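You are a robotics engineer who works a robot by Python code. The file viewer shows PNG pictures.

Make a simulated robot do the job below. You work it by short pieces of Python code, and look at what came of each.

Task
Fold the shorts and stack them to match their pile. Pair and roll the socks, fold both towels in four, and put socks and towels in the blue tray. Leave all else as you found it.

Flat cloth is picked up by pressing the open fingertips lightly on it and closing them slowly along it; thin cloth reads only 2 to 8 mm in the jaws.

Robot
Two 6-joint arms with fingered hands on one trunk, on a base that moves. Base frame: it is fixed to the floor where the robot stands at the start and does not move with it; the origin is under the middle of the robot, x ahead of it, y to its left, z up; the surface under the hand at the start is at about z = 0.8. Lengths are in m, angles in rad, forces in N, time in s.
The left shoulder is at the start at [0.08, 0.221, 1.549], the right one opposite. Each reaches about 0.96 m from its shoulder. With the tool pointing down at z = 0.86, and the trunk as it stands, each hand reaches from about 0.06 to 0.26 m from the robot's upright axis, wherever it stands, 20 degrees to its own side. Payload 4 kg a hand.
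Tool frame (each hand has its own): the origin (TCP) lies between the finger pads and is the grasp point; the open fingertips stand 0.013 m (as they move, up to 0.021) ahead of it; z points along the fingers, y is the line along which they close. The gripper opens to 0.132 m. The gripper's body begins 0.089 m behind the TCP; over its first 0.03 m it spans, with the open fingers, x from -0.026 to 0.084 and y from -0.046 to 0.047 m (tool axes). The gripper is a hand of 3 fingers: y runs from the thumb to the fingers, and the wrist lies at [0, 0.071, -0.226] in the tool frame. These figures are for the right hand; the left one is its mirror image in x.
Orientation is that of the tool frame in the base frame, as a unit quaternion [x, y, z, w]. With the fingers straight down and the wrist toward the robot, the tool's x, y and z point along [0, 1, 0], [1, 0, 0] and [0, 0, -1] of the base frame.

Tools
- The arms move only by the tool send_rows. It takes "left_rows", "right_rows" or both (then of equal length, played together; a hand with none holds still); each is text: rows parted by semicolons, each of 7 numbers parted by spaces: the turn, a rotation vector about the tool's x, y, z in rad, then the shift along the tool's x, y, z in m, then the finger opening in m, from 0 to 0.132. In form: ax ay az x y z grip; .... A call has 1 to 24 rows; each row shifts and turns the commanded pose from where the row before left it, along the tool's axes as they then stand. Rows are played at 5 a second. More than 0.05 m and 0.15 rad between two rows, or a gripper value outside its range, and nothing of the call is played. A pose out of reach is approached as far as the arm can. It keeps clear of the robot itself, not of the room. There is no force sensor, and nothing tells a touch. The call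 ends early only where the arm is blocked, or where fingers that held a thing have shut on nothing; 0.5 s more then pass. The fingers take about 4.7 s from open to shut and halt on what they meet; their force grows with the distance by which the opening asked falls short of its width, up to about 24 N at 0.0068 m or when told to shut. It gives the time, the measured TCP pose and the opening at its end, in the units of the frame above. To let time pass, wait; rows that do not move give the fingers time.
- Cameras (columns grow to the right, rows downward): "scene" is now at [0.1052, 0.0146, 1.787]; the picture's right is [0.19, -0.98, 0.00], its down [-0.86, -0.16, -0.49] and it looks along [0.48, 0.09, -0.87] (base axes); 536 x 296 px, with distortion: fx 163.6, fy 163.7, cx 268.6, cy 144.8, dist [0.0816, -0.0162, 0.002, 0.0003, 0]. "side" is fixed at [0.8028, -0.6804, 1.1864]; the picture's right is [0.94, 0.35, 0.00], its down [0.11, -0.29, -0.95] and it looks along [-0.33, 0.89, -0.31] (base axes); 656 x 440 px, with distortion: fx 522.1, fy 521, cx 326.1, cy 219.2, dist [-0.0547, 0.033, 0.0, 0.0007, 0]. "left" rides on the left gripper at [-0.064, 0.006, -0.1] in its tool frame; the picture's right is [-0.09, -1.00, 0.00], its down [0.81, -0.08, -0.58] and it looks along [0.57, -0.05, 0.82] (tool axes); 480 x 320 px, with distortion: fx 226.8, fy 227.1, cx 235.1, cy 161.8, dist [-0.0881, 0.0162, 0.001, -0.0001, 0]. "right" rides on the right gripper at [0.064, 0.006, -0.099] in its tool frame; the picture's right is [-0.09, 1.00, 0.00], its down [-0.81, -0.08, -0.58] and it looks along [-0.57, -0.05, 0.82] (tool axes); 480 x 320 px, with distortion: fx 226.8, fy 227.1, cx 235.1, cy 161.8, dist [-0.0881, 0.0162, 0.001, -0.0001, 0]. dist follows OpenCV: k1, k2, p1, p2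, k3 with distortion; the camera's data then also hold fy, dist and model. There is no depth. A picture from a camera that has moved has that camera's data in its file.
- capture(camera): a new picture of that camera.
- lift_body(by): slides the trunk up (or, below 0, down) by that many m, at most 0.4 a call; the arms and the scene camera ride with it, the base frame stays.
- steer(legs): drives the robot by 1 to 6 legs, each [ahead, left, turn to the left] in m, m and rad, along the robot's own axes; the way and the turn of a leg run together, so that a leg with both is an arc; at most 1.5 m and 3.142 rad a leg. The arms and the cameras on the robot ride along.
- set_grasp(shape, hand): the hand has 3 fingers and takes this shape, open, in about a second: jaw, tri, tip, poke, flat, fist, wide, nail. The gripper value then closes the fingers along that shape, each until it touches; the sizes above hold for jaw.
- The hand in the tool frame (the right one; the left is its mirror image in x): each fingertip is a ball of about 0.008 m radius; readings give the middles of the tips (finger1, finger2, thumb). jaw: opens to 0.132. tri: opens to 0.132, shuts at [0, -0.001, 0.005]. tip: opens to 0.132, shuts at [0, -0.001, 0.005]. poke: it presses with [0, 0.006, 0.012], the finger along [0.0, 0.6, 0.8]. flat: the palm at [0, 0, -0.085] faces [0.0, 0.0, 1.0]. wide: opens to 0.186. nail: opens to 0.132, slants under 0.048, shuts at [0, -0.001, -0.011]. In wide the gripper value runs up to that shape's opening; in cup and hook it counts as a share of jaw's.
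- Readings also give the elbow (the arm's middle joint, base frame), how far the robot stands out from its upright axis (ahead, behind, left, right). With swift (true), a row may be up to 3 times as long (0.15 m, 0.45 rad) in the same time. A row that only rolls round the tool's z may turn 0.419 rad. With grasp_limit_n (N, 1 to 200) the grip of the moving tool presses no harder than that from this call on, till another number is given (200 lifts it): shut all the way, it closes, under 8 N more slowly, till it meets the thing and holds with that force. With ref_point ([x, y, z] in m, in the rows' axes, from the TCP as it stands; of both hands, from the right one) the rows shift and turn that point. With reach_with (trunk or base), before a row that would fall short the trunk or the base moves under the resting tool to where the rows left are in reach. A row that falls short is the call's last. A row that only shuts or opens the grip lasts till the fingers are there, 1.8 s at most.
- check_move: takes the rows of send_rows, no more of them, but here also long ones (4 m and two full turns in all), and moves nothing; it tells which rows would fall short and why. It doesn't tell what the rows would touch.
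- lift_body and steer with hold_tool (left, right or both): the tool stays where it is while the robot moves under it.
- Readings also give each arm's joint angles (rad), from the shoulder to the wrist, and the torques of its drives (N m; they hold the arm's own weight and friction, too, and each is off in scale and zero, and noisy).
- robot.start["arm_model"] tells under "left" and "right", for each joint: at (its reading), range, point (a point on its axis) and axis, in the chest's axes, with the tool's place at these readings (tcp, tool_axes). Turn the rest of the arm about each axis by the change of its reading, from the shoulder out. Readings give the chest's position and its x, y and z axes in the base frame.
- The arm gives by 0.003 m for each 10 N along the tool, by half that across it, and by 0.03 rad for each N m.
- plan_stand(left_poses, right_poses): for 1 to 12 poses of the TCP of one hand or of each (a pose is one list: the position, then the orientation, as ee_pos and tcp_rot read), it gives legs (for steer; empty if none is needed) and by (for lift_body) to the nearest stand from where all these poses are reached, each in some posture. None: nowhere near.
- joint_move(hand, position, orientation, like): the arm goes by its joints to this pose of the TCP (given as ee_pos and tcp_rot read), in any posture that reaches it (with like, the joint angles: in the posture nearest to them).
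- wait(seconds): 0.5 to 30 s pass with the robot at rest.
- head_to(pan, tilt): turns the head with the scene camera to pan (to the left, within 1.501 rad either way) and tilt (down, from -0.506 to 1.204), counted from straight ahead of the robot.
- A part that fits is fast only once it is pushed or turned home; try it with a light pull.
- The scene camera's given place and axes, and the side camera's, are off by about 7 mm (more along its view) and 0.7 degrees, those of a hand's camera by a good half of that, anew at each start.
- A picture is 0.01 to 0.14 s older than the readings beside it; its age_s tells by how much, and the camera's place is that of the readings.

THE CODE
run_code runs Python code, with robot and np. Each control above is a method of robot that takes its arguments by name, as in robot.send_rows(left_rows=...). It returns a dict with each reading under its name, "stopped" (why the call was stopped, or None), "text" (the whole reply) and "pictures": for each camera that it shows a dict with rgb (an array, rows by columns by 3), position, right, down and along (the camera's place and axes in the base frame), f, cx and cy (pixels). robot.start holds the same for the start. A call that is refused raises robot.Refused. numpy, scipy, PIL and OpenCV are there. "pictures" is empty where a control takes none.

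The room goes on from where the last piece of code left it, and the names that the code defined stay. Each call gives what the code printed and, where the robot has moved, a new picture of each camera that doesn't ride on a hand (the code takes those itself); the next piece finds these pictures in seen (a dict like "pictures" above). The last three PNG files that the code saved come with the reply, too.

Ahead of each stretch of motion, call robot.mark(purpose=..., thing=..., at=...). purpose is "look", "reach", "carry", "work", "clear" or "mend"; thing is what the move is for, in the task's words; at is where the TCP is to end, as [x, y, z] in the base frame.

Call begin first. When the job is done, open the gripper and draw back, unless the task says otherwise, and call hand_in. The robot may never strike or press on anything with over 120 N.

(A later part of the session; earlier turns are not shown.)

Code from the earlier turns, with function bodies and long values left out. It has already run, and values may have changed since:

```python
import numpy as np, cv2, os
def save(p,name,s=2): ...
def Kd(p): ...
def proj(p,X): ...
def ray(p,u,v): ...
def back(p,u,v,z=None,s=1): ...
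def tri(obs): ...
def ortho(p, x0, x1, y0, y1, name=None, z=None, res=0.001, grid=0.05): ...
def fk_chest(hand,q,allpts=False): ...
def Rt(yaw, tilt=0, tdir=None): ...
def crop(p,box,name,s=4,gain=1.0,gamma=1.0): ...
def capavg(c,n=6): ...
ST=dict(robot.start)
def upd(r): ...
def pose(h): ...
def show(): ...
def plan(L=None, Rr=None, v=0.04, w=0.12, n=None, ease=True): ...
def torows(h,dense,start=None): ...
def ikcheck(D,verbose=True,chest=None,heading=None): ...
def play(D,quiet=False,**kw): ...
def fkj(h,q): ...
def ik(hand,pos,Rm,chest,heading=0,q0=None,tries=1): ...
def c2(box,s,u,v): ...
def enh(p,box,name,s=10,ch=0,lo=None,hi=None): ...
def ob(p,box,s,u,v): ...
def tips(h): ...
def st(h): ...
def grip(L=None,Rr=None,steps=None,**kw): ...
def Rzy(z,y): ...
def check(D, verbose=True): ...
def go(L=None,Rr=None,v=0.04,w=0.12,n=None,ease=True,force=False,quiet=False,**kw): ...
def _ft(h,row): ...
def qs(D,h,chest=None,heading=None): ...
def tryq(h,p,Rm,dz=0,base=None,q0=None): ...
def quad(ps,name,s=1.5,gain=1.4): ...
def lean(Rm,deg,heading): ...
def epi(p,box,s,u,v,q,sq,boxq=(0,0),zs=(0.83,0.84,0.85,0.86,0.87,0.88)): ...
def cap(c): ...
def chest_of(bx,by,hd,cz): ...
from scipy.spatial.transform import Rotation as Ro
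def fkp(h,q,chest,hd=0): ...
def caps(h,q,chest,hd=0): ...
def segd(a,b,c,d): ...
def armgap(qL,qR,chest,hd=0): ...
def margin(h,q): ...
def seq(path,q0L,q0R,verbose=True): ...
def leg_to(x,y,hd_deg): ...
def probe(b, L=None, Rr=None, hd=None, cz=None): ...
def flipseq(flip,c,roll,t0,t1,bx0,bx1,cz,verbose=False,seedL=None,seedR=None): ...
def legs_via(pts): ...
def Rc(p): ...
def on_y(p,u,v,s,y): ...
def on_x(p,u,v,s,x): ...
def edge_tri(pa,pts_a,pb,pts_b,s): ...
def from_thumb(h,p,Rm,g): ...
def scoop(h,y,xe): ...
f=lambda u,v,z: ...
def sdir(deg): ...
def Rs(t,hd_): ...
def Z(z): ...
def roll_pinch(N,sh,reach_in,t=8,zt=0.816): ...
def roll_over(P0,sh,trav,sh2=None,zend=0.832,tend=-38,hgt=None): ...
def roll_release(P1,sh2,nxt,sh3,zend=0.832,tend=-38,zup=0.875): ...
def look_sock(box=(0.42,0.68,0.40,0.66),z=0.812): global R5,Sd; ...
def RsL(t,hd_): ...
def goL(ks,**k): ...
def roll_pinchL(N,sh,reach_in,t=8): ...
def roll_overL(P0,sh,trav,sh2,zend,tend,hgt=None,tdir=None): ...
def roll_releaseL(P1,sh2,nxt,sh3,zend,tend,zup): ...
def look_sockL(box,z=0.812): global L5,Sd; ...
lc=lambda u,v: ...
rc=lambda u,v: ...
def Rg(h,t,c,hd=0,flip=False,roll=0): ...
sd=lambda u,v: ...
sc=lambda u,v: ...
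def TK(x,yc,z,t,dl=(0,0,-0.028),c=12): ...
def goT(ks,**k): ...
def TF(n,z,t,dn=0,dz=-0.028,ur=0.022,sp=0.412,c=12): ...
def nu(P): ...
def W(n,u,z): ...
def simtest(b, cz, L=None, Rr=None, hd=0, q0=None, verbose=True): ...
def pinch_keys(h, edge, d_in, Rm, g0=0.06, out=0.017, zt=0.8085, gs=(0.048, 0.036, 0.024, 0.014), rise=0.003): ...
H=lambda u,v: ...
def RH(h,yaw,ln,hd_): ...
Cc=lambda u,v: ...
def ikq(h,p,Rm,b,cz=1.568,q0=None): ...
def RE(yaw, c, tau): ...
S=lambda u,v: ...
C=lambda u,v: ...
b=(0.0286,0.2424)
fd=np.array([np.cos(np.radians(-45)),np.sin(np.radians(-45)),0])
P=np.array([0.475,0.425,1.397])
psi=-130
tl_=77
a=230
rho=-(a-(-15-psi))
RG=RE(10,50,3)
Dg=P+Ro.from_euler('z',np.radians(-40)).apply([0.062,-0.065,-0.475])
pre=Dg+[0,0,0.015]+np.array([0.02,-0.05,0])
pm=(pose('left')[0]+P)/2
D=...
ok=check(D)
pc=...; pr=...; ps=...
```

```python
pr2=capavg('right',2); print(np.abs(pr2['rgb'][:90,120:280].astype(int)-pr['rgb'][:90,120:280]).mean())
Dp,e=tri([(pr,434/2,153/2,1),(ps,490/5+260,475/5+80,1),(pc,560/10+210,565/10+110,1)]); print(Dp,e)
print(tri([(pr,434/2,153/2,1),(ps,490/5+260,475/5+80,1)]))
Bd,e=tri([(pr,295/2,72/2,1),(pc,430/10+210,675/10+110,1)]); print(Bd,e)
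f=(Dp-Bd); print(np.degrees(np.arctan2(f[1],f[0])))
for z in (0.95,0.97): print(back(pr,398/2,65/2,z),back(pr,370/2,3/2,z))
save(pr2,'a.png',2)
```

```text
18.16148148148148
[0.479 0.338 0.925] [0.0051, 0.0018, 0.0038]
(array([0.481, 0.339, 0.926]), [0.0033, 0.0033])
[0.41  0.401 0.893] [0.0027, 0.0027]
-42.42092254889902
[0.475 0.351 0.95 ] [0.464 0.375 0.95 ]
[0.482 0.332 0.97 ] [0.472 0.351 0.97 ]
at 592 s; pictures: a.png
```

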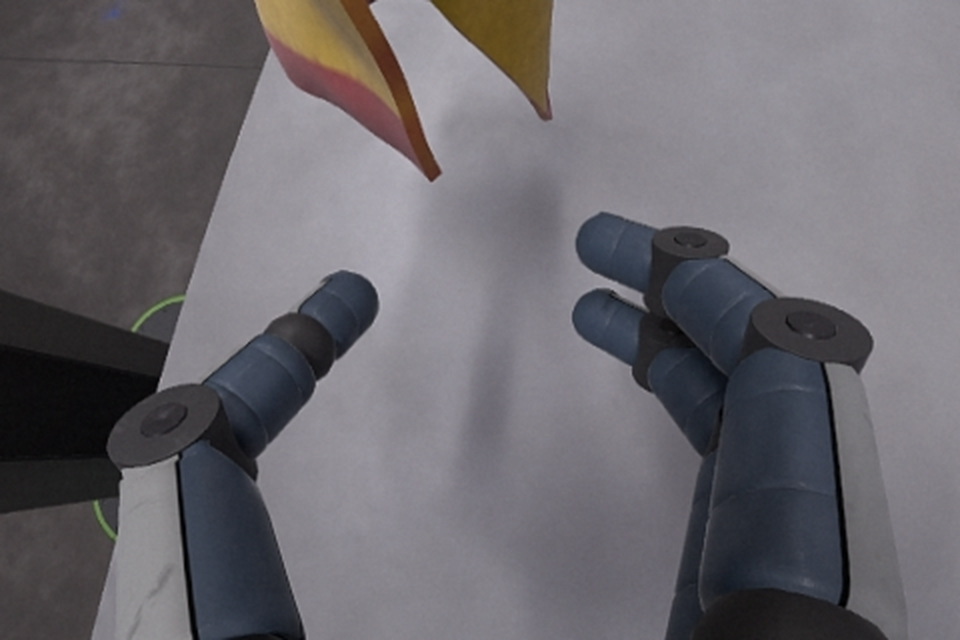

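```python
Q=np.array([0.463,0.352,0.943]); RG=RE(14,52,1); tcp=Q-RG[:,2]*0.005
robot.mark(purpose='reach',thing='yellow towel',at=list(tcp))
go(Rr=[((0.476,0.318,0.94),RE(12,51,2),0.05),(tcp,RG,0.045)],v=0.02)
p1=capavg('right',1)
grip(Rr=[0.03,0.015,0]); grip(Rr=[0]); show()
p2=capavg('right',2); ps=capavg('side',2); pc=capavg('scene',3)
quad([p1,p2],'a.png',gain=1.1); crop(pc,(210,110,310,200),'c.png',10,1.1);
```

```text
right rows 5 bad [] margin 0.06 (5, 1) maxstep 0.04 end q [-0.35  0.41  0.    0.8   0.81 -1.93 -0.23]
check ok
right err [-0.001 -0.001  0.   ] rot 0.004
left [0.475 0.427 1.397] z [-0.63 -0.74 -0.23] y [-0.63  0.66 -0.41] open 0.004 q [ 0.37  0.45  0.    1.77  1.92 -1.87 -2.91]
right [0.463 0.347 0.946] z [-0.18  0.77 -0.61] y [0.97 0.23 0.01] open 0.0436 q [-0.35  0.39  0.    0.84  0.82 -1.95 -0.22]
base [0.0286, 0.2424, 0.002] chest [0.0337, 0.2419, 1.5681] t 594.2 stopped None
left [0.475 0.427 1.397] z [-0.63 -0.74 -0.23] y [-0.63  0.66 -0.41] open 0.004 q [ 0.37  0.45  0.    1.77  1.92 -1.87 -2.91]
right [0.463 0.347 0.946] z [-0.18  0.77 -0.61] y [0.97 0.23 0.01] open 0.0096 q [-0.35  0.39  0.    0.84  0.82 -1.95 -0.22]
base [0.0286, 0.2424, 0.002] chest [0.0337, 0.2419, 1.5681] t 597.4 stopped None
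at 597 s; pictures: scene, side, a.png, c.png
```

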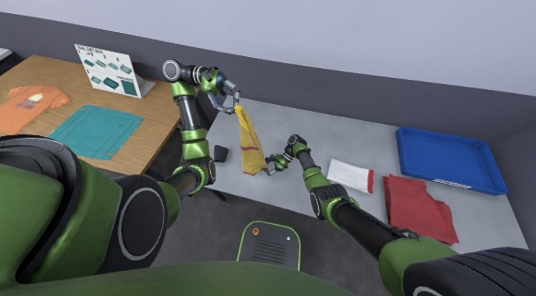

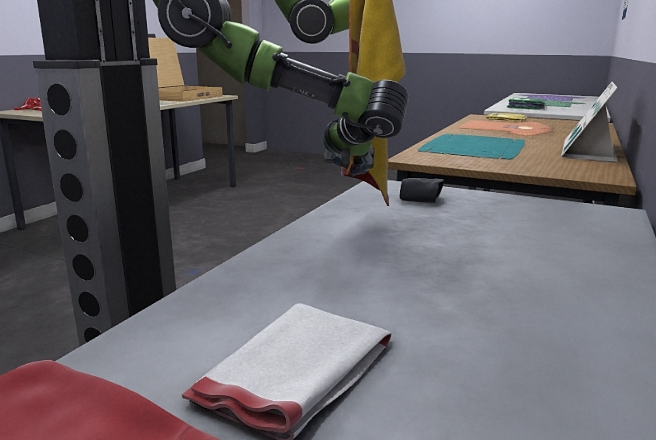

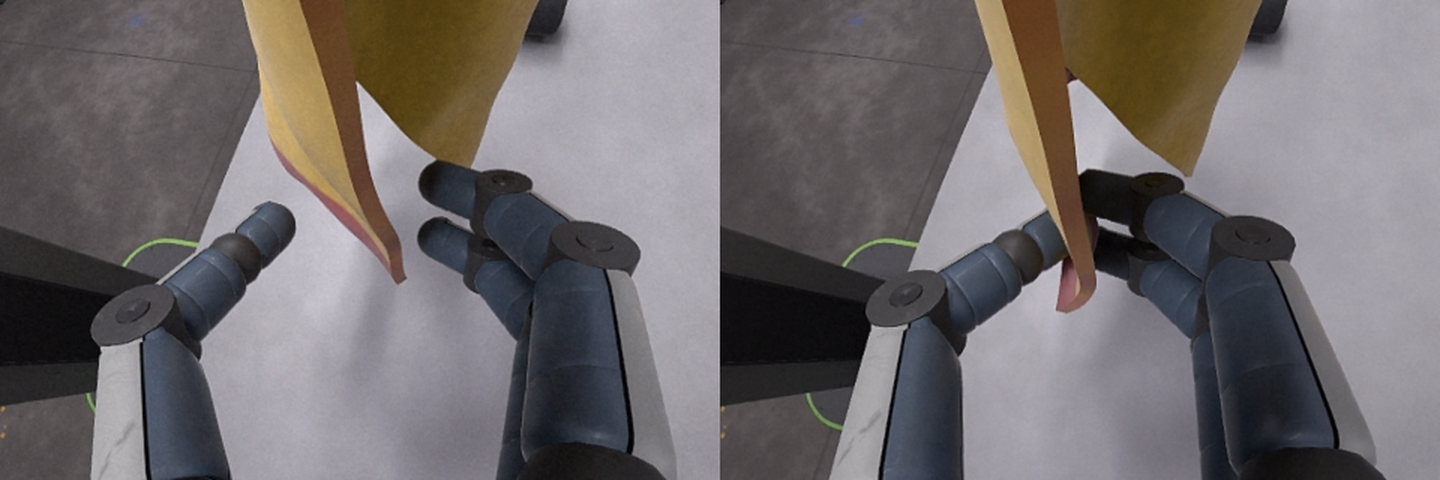

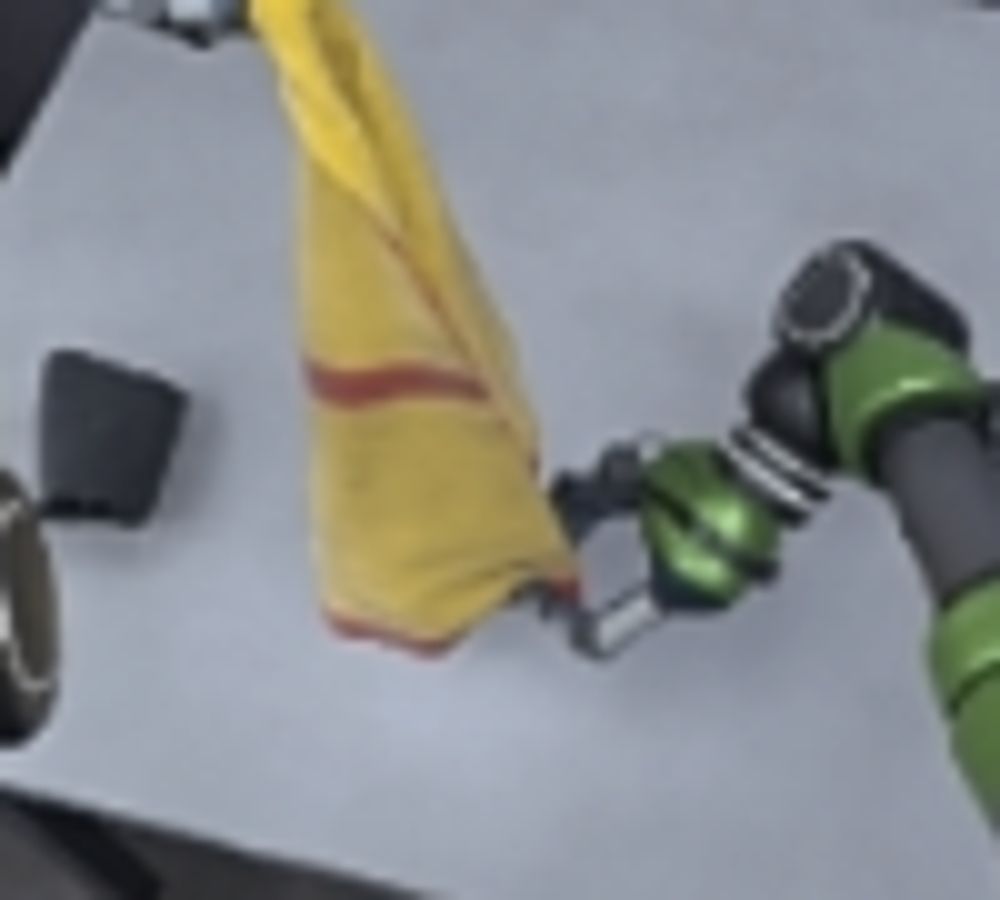

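```python
Lk=[((0.50,0.45,1.35),RH('left',-100-88,72,-100),0),((0.52,0.475,1.29),RH('left',-70-60,66,-70),0),((0.535,0.49,1.22),RH('left',-40-30,62,-40),0),((0.54,0.495,1.14),Rg('left',60,14),0)]
Rk=[((0.49,0.27,0.96),RE(2,46,18),0),((0.52,0.19,1.0),RE(0,36,34),0),((0.535,0.105,1.06),RE(0,24,49),0),((0.54,0.055,1.14),Rg('right',60,10),0)]
D=plan(L=Lk,Rr=Rk,v=0.03,w=0.125); ikcheck(D); ok=check(D)
print(np.round([np.linalg.norm(a[0]-b[0]) for a,b in zip(D['left'],D['right'])],3))
```

```text
left rows 29 bad [] margin 0.10 (6, 0) maxstep 0.12 end q [ 0.3  -0.19  0.    2.22  0.28 -1.76 -0.41]
right rows 29 bad [] margin 0.07 (5, 0) maxstep 0.12 end q [ 0.02 -0.24  0.    2.26  0.14 -1.69 -0.11]
check ok
[0.456 0.452 0.447 0.442 0.438 0.433 0.429 0.426 0.421 0.417 0.413 0.41
 0.408 0.406 0.406 0.407 0.408 0.41  0.413 0.415 0.417 0.419 0.421 0.424
 0.427 0.43  0.434 0.438 0.44 ]
at 597 s; pictures: scene, side
```

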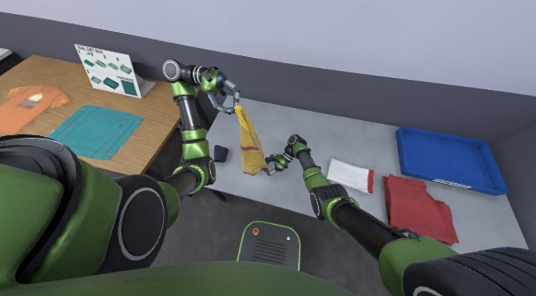

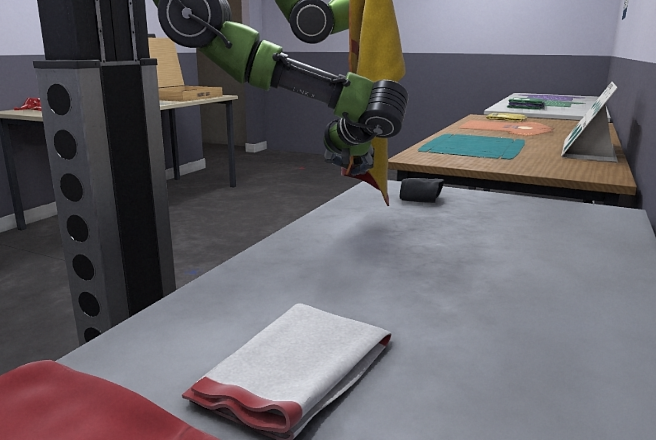

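```python
robot.mark(purpose='work',thing='yellow towel',at=[0.54,0.055,1.14])
play(D); upd(robot.wait(seconds=0.6))
ps=capavg('side',2); pl=capavg('left',2); pc=capavg('scene',3); pr=capavg('right',2)
quad([pl,pr],'a.png',gain=1.1); crop(ps,(180,0,520,330),'b.png',3,1.4); crop(pc,(170,70,370,210),'c.png',5,1.1);
```

```text
left err [-0.002 -0.002 -0.001] rot 0.008
right err [0.    0.001 0.001] rot 0.002
left [0.538 0.493 1.139] z [ 0.84 -0.25 -0.49] y [ 0.5  -0.    0.86] open 0.004 q [ 0.3  -0.2   0.    2.23  0.28 -1.77 -0.41]
right [0.54  0.056 1.141] z [ 0.85  0.17 -0.49] y [ 0.5  -0.    0.87] open 0.0072 q [ 0.01 -0.24  0.    2.27  0.14 -1.69 -0.1 ]
base [0.0286, 0.2424, 0.002] chest [0.0312, 0.2406, 1.5681] t 605.8 stopped None
at 606 s; pictures: scene, side, a.png, b.png, c.png
```

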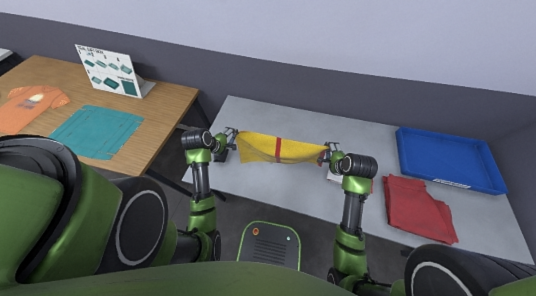

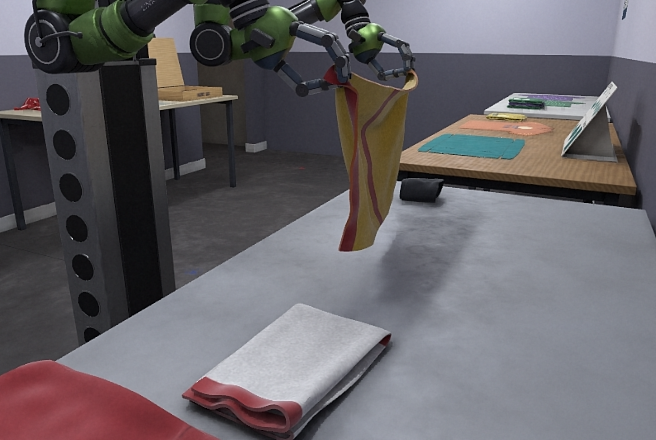

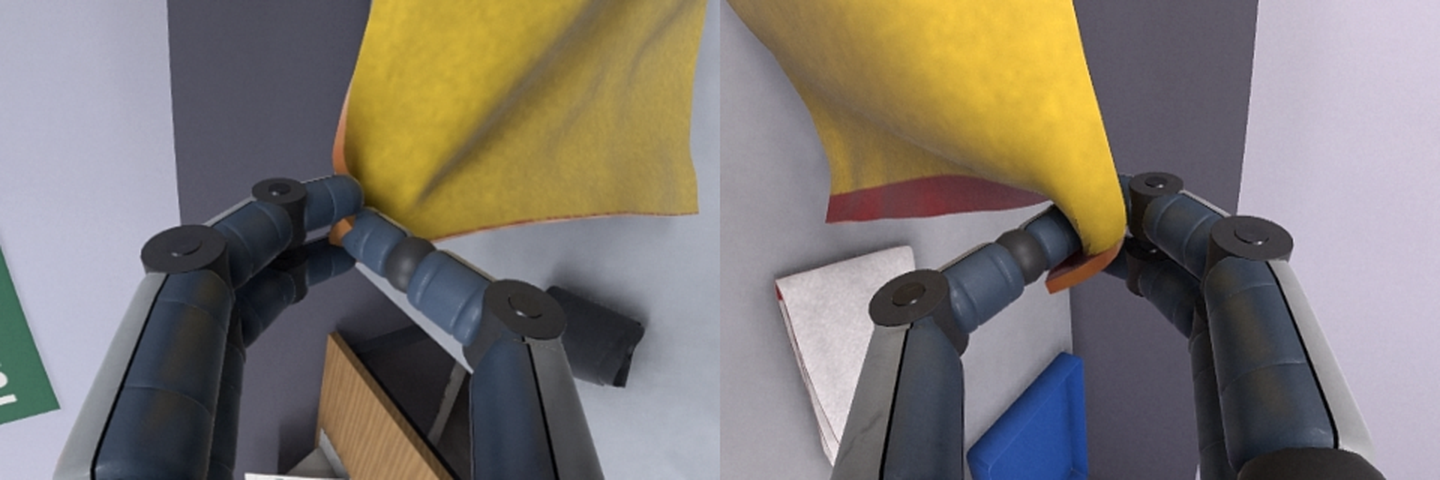

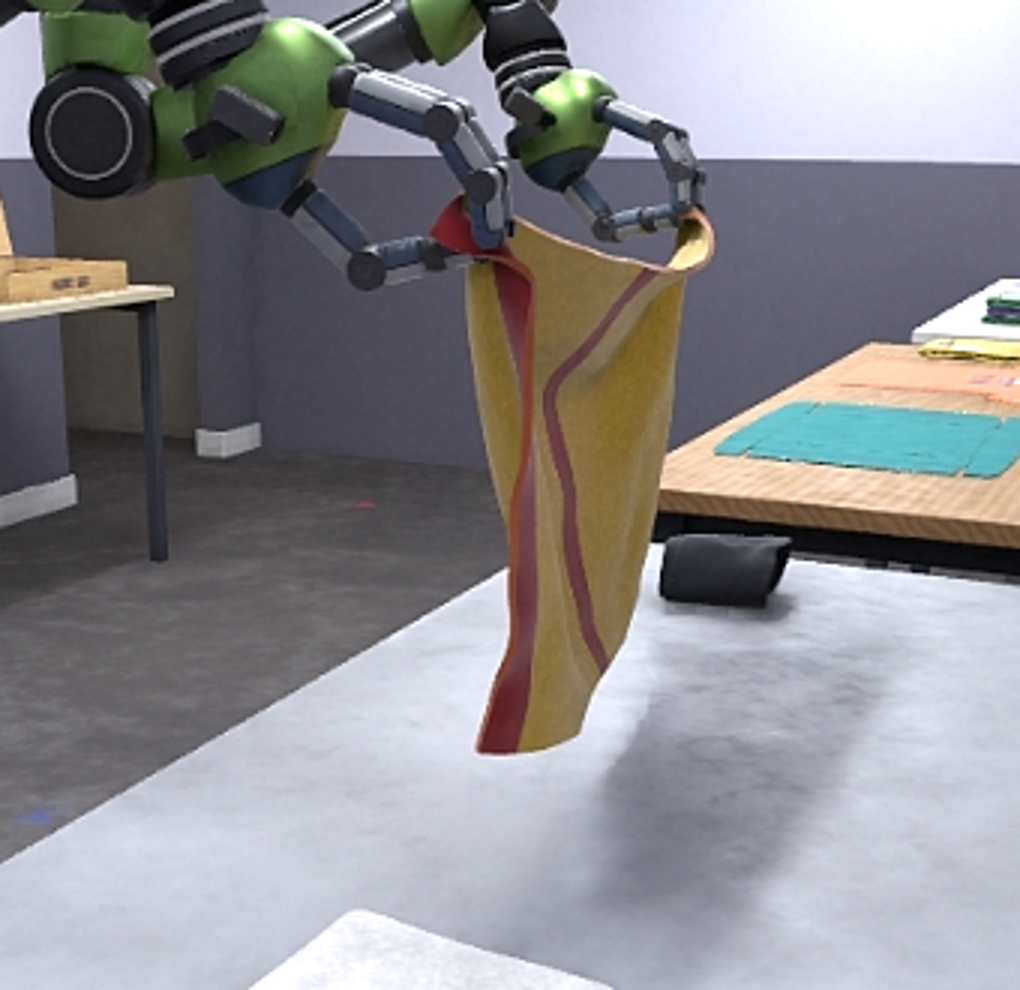

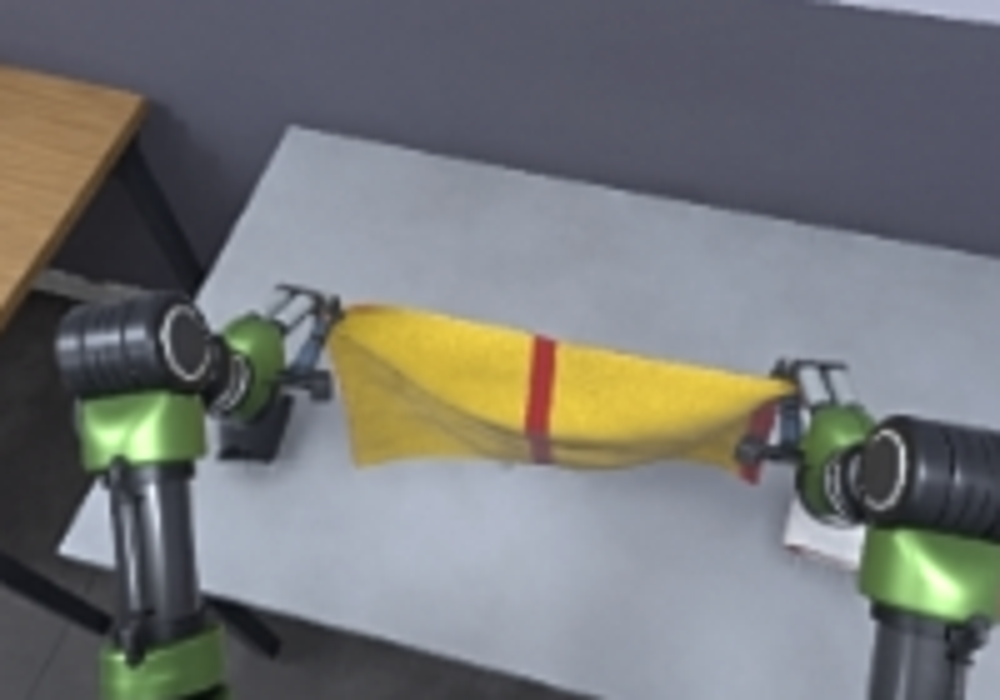

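```python
def TY(x,z,t,sp=0.452,yc=0.275,dx=0,dz=0.005,c=12): return ((x+dx,yc+sp/2,z+dz),Rg('left',t,c),0),((x,yc-sp/2,z),Rg('right',t,c),0)
ks=[TY(0.535,1.10,54,sp=0.448),TY(0.565,1.06,48),TY(0.61,1.015,41),TY(0.65,0.975,37)]
robot.mark(purpose='work',thing='yellow towel',at=list(ks[-1][1][0]))
goT(ks,v=0.028)
ps=capavg('side',3); pl=capavg('left',2); pc=capavg('scene',4); pr=capavg('right',2)
quad([pl,pr],'a.png',gain=1.1); crop(ps,(250,80,550,330),'b.png',3.5,1.4); ortho(pc,0.35,0.8,-0.08,0.62,'c.png',res=0.0007);
```

```text
left rows 9 bad [] margin 0.20 (5, 4) maxstep 0.14 end q [ 0.18  0.26  0.    1.37  0.15 -1.72 -0.3 ]
right rows 9 bad [] margin 0.24 (5, 5) maxstep 0.14 end q [ 0.04  0.23  0.    1.39  0.16 -1.69 -0.15]
check ok
left err [ 0.001  0.001 -0.   ] rot 0.004
right err [ 0.001  0.    -0.   ] rot 0.004
left [0.651 0.502 0.98 ] z [ 0.59 -0.21 -0.78] y [0.8 0.  0.6] open 0.004 q [ 0.18  0.24  0.    1.4   0.15 -1.73 -0.3 ]
right [0.651 0.049 0.975] z [ 0.59  0.21 -0.78] y [0.8 0.  0.6] open 0.0072 q [ 0.04  0.22  0.    1.42  0.16 -1.7  -0.16]
base [0.0286, 0.2424, 0.002] chest [0.0334, 0.2407, 1.5681] t 609.5 stopped None
at 610 s; pictures: scene, side, a.png, b.png, c.png
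```

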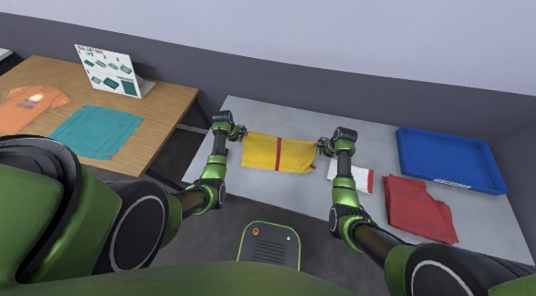

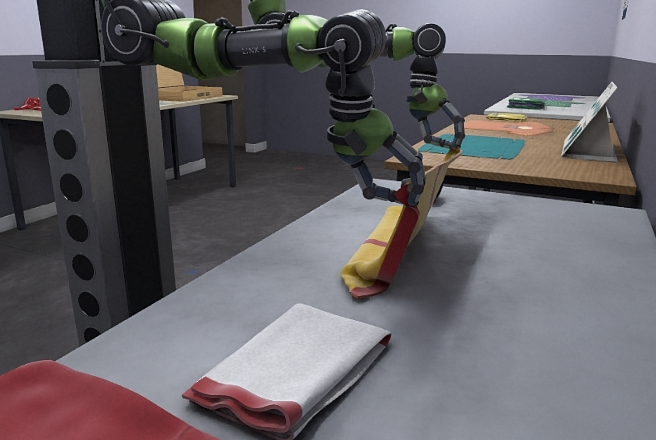

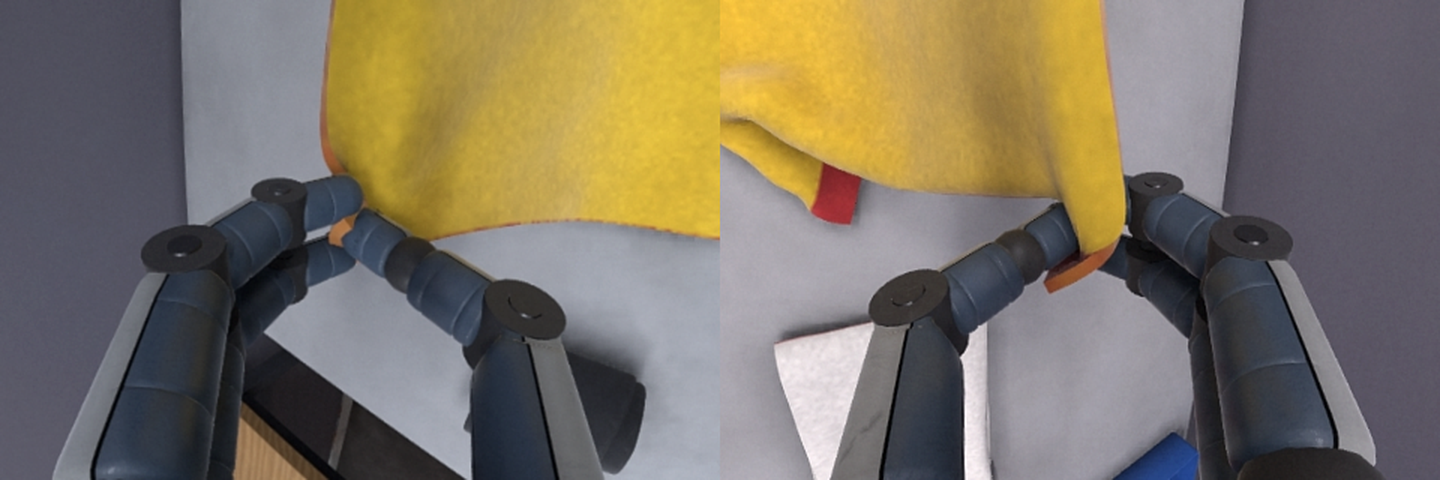

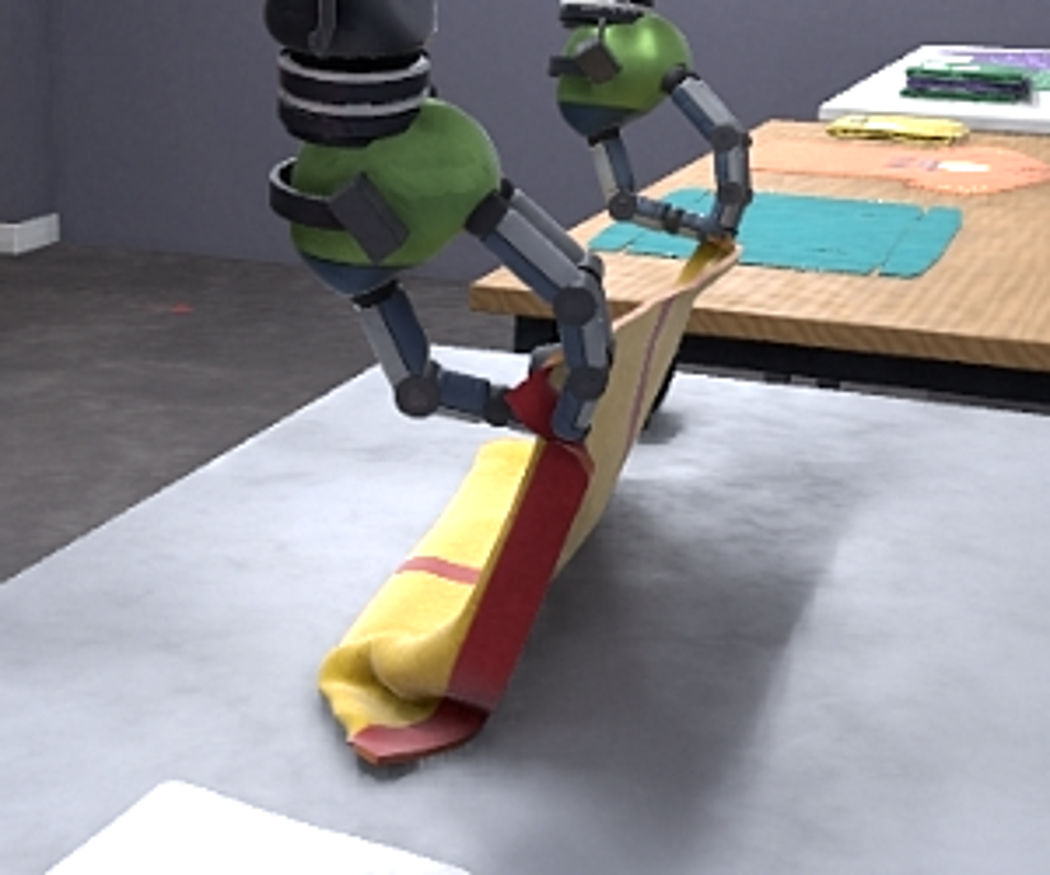

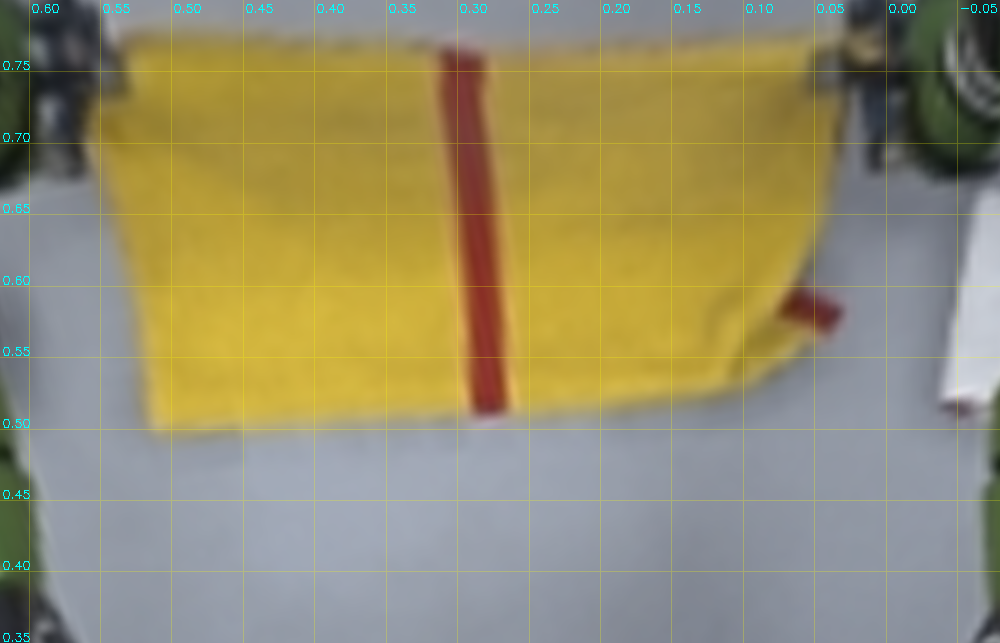

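```python
ks=[TY(0.64,1.02,43,yc=0.285,dz=-0.025,sp=0.451),TY(0.625,1.055,47,yc=0.30,dz=-0.04,sp=0.45,dx=0.005)]
robot.mark(purpose='mend',thing='yellow towel',at=list(ks[-1][1][0]))
goT(ks,v=0.025)
ps=capavg('side',3); pl=capavg('left',2); pc=capavg('scene',4); pr=capavg('right',2)
quad([pl,pr],'a.png',gain=1.1); crop(ps,(250,80,550,330),'b.png',3.5,1.4); ortho(pc,0.35,0.8,-0.08,0.62,'c.png',res=0.0007);
```

```text
left rows 5 bad [] margin 0.30 (5, 0) maxstep 0.06 end q [ 0.26  0.11  0.    1.62  0.18 -1.66 -0.39]
right rows 5 bad [] margin 0.27 (5, 4) maxstep 0.11 end q [-0.02  0.07  0.    1.79  0.16 -1.74 -0.09]
check ok
left err [-0.001  0.    -0.   ] rot 0.003
right err [-0.001  0.    -0.001] rot 0.003
left [0.629 0.525 1.015] z [ 0.71 -0.21 -0.67] y [ 0.68 -0.    0.73] open 0.004 q [ 0.26  0.1   0.    1.64  0.18 -1.67 -0.38]
right [0.625 0.075 1.054] z [ 0.71  0.21 -0.67] y [0.68 0.   0.73] open 0.0072 q [-0.02  0.06  0.    1.8   0.16 -1.74 -0.09]
base [0.0285, 0.2424, 0.002] chest [0.0327, 0.2409, 1.5681] t 611.7 stopped None
at 612 s; pictures: scene, side, a.png, b.png, c.png
```

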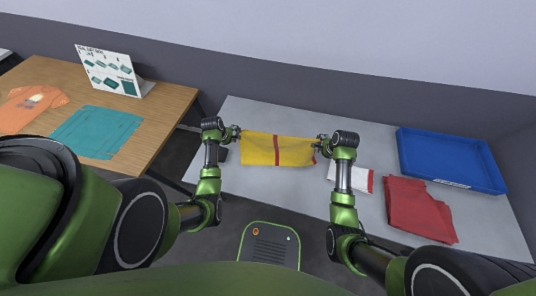

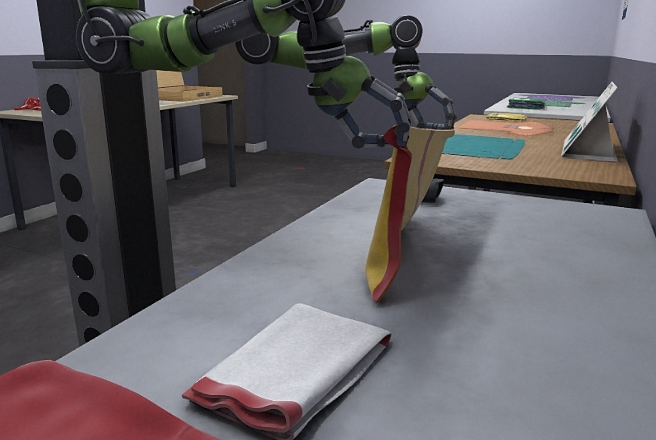

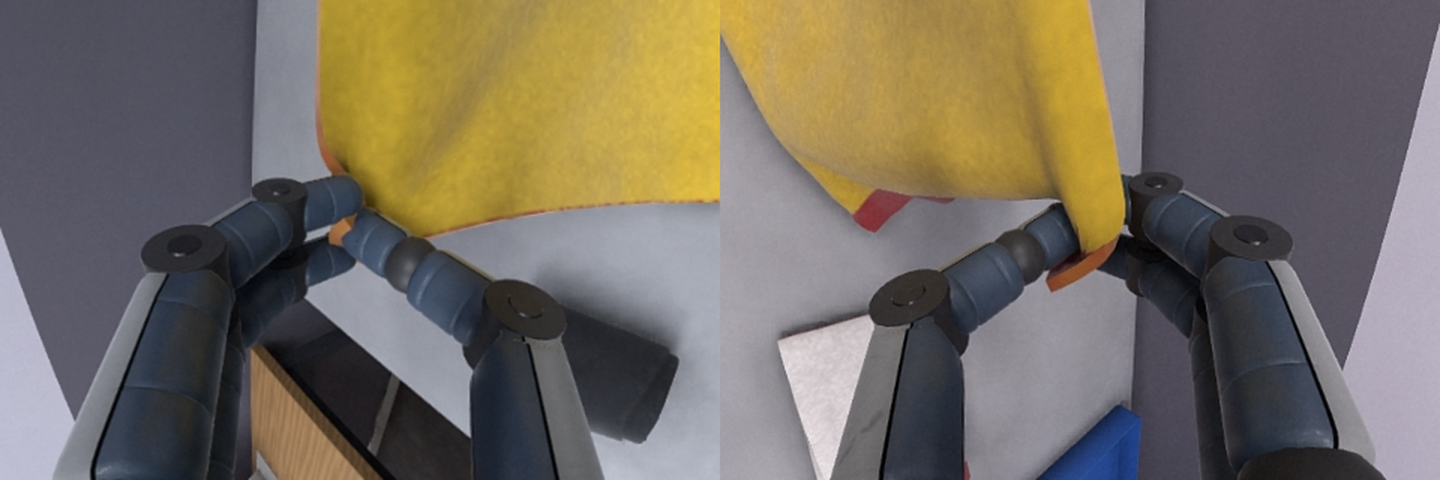

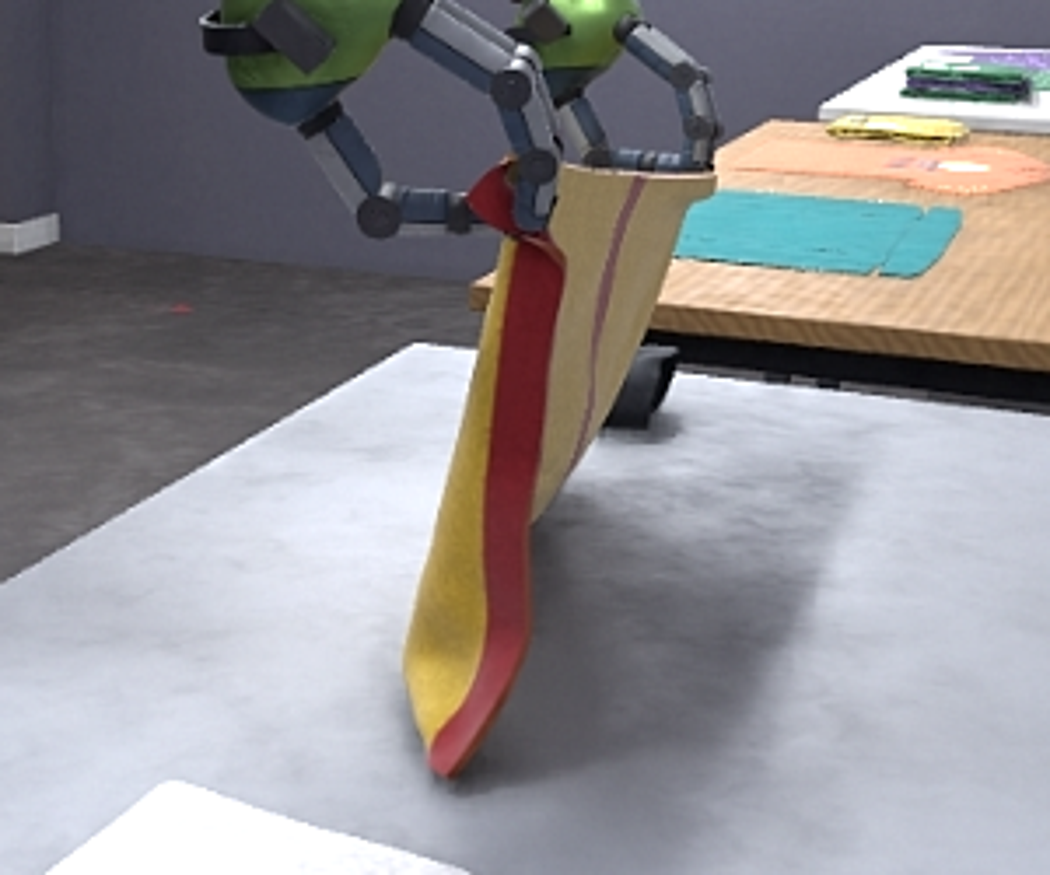

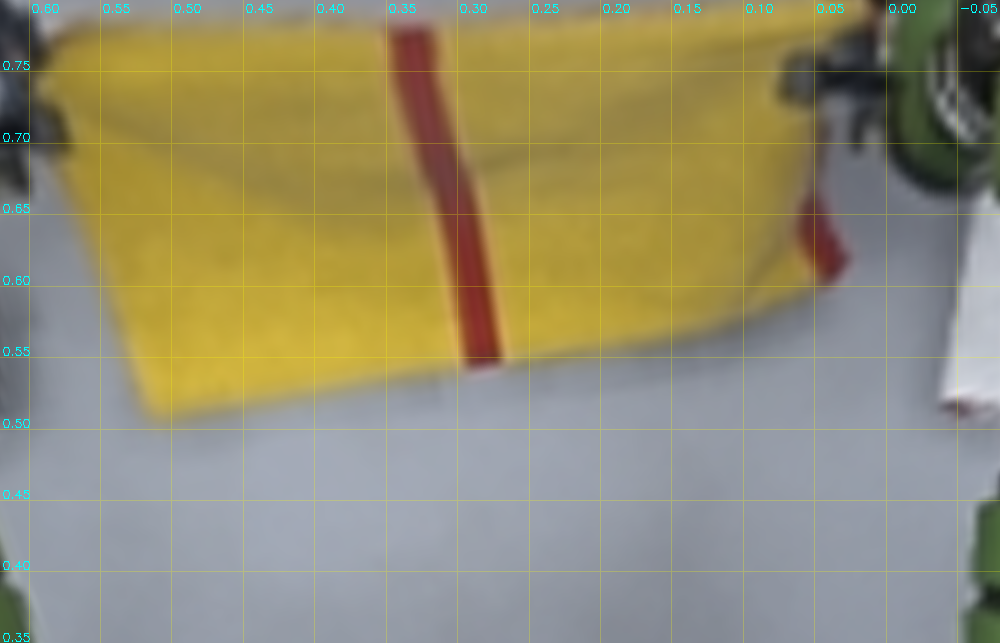

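```python
ks=[TY(0.672,1.05,47,yc=0.308,dz=-0.03,sp=0.451,dx=0.0),TY(0.712,1.02,45,yc=0.305,dz=-0.015),TY(0.74,0.975,42,yc=0.295,dz=0.0)]
robot.mark(purpose='work',thing='yellow towel',at=list(ks[-1][1][0]))
goT(ks,v=0.025)
ps=capavg('side',3); pl=capavg('left',2); pc=capavg('scene',4); pr=capavg('right',2)
quad([pl,pr],'a.png',gain=1.1); crop(ps,(300,80,600,330),'b.png',3.5,1.4); ortho(pc,0.4,0.85,-0.08,0.62,'c.png',res=0.0007);
```

```text
left rows 8 bad [] margin 0.34 (5, 0) maxstep 0.11 end q [ 0.19  0.49  0.    0.98  0.16 -1.48 -0.35]
right rows 8 bad [] margin 0.28 (5, 0) maxstep 0.13 end q [-0.    0.45  0.    1.05  0.16 -1.48 -0.15]
check ok
left err [0.    0.001 0.001] rot 0.008
right err [-0.001 -0.     0.001] rot 0.005
left [0.74  0.522 0.976] z [ 0.66 -0.21 -0.73] y [0.74 0.01 0.67] open 0.004 q [ 0.2   0.47  0.    1.03  0.17 -1.5  -0.34]
right [0.739 0.069 0.976] z [ 0.66  0.21 -0.72] y [0.74 0.   0.67] open 0.0072 q [-0.    0.43  0.    1.1   0.16 -1.49 -0.15]
base [0.0285, 0.2424, 0.002] chest [0.0343, 0.241, 1.5681] t 614.1 stopped None
at 614 s; pictures: scene, side, a.png, b.png, c.png
```

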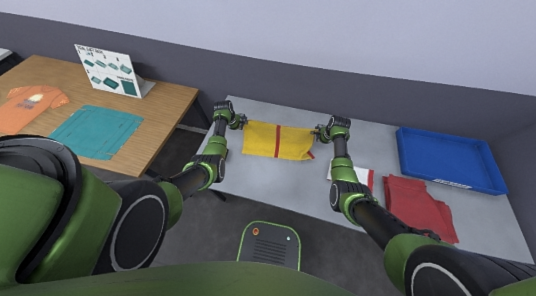

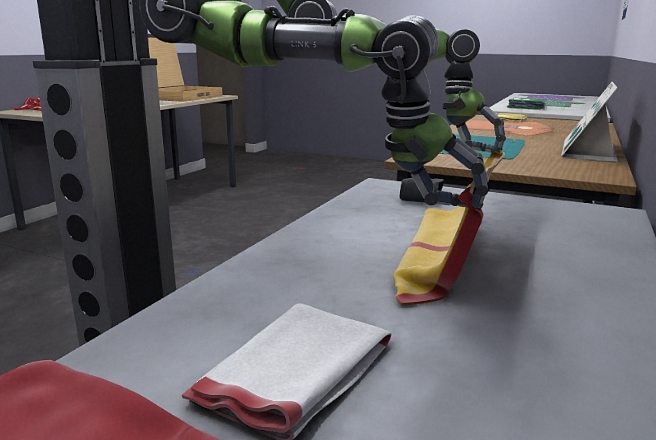

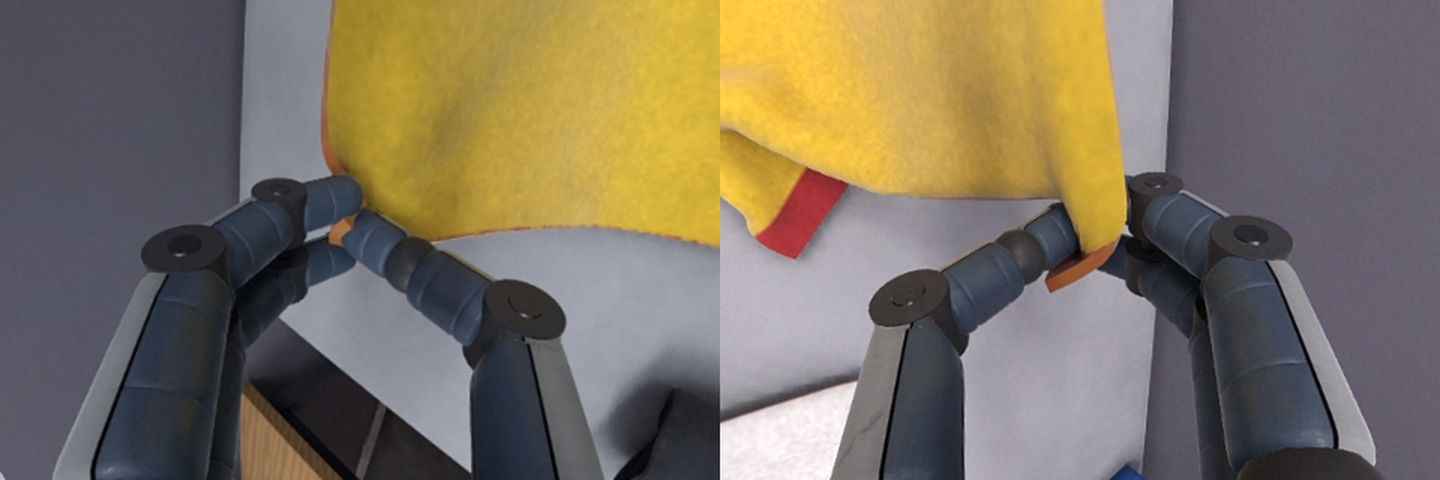

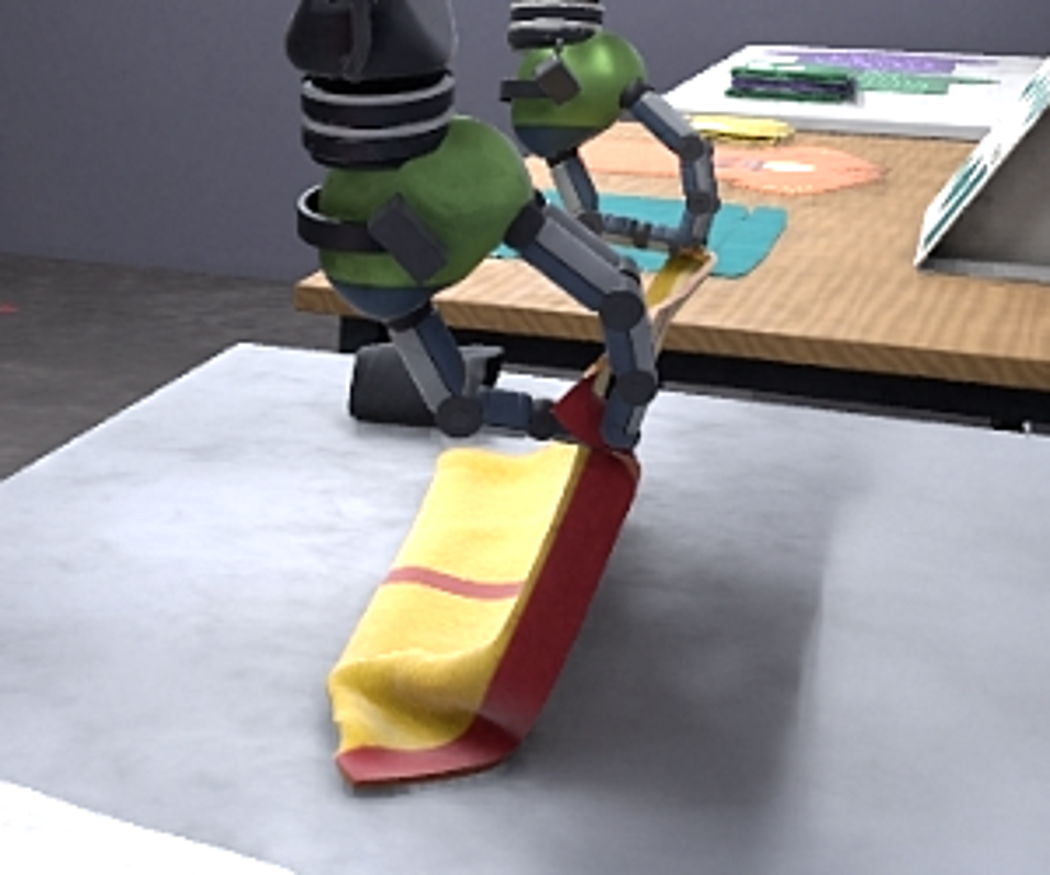

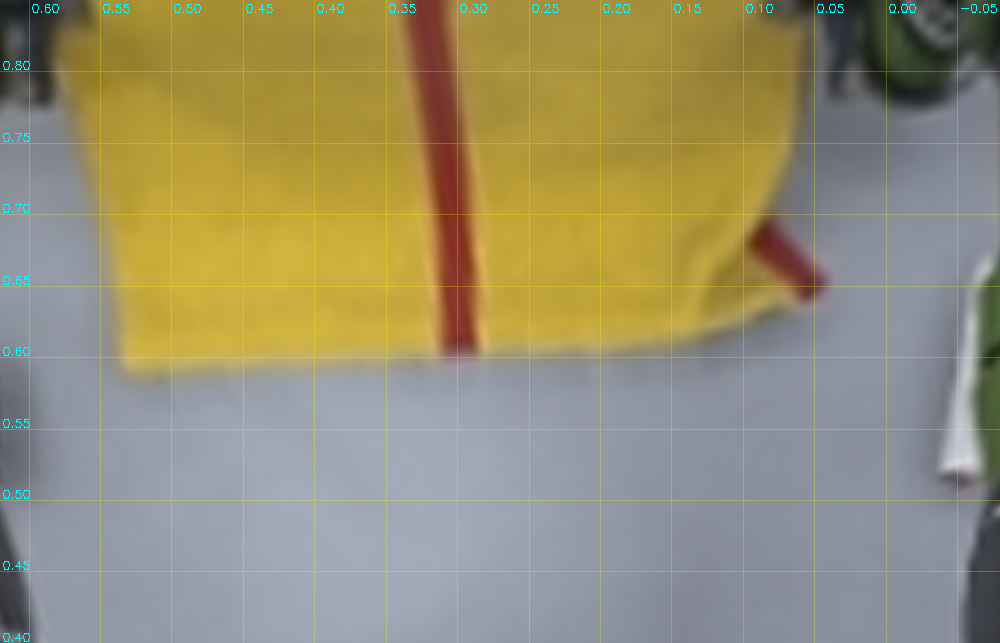

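```python
Lk=[((0.745,0.528,0.98),Rg('left',34,12),0)]
Rk=[((0.745,0.074,0.995),Rg('right',20,8,hd=-28),0)]
robot.mark(purpose='mend',thing='yellow towel',at=list(Rk[-1][0]))
go(L=Lk,Rr=Rk,v=0.02,w=0.1)
ps=capavg('side',3); pl=capavg('left',2); pc=capavg('scene',4); pr=capavg('right',2)
quad([pl,pr],'a.png',gain=1.1); crop(ps,(300,80,600,330),'b.png',3.5,1.4); ortho(pc,0.4,0.85,-0.08,0.62,'c.png',res=0.0007);
```

```text
left rows 8 bad [] margin 0.43 (5, 7) maxstep 0.05 end q [ 0.19  0.62  0.    0.81  0.13 -1.58 -0.33]
right rows 8 bad [] margin 0.33 (5, 6) maxstep 0.09 end q [-0.05  0.73  0.    0.69  0.27 -1.67  0.46]
check ok
left err [ 0.001 -0.     0.   ] rot 0.005
right err [0.001 0.    0.   ] rot 0.008
left [0.746 0.528 0.98 ] z [ 0.55 -0.21 -0.81] y [ 0.83 -0.    0.56] open 0.004 q [ 0.19  0.6   0.    0.87  0.13 -1.6  -0.33]
right [0.746 0.074 0.995] z [ 0.36 -0.04 -0.93] y [ 0.83 -0.44  0.34] open 0.0072 q [-0.05  0.72  0.    0.73  0.28 -1.7   0.47]
base [0.0285, 0.2424, 0.002] chest [0.0351, 0.2411, 1.5681] t 616.5 stopped None
at 617 s; pictures: scene, side, a.png, b.png, c.png
```

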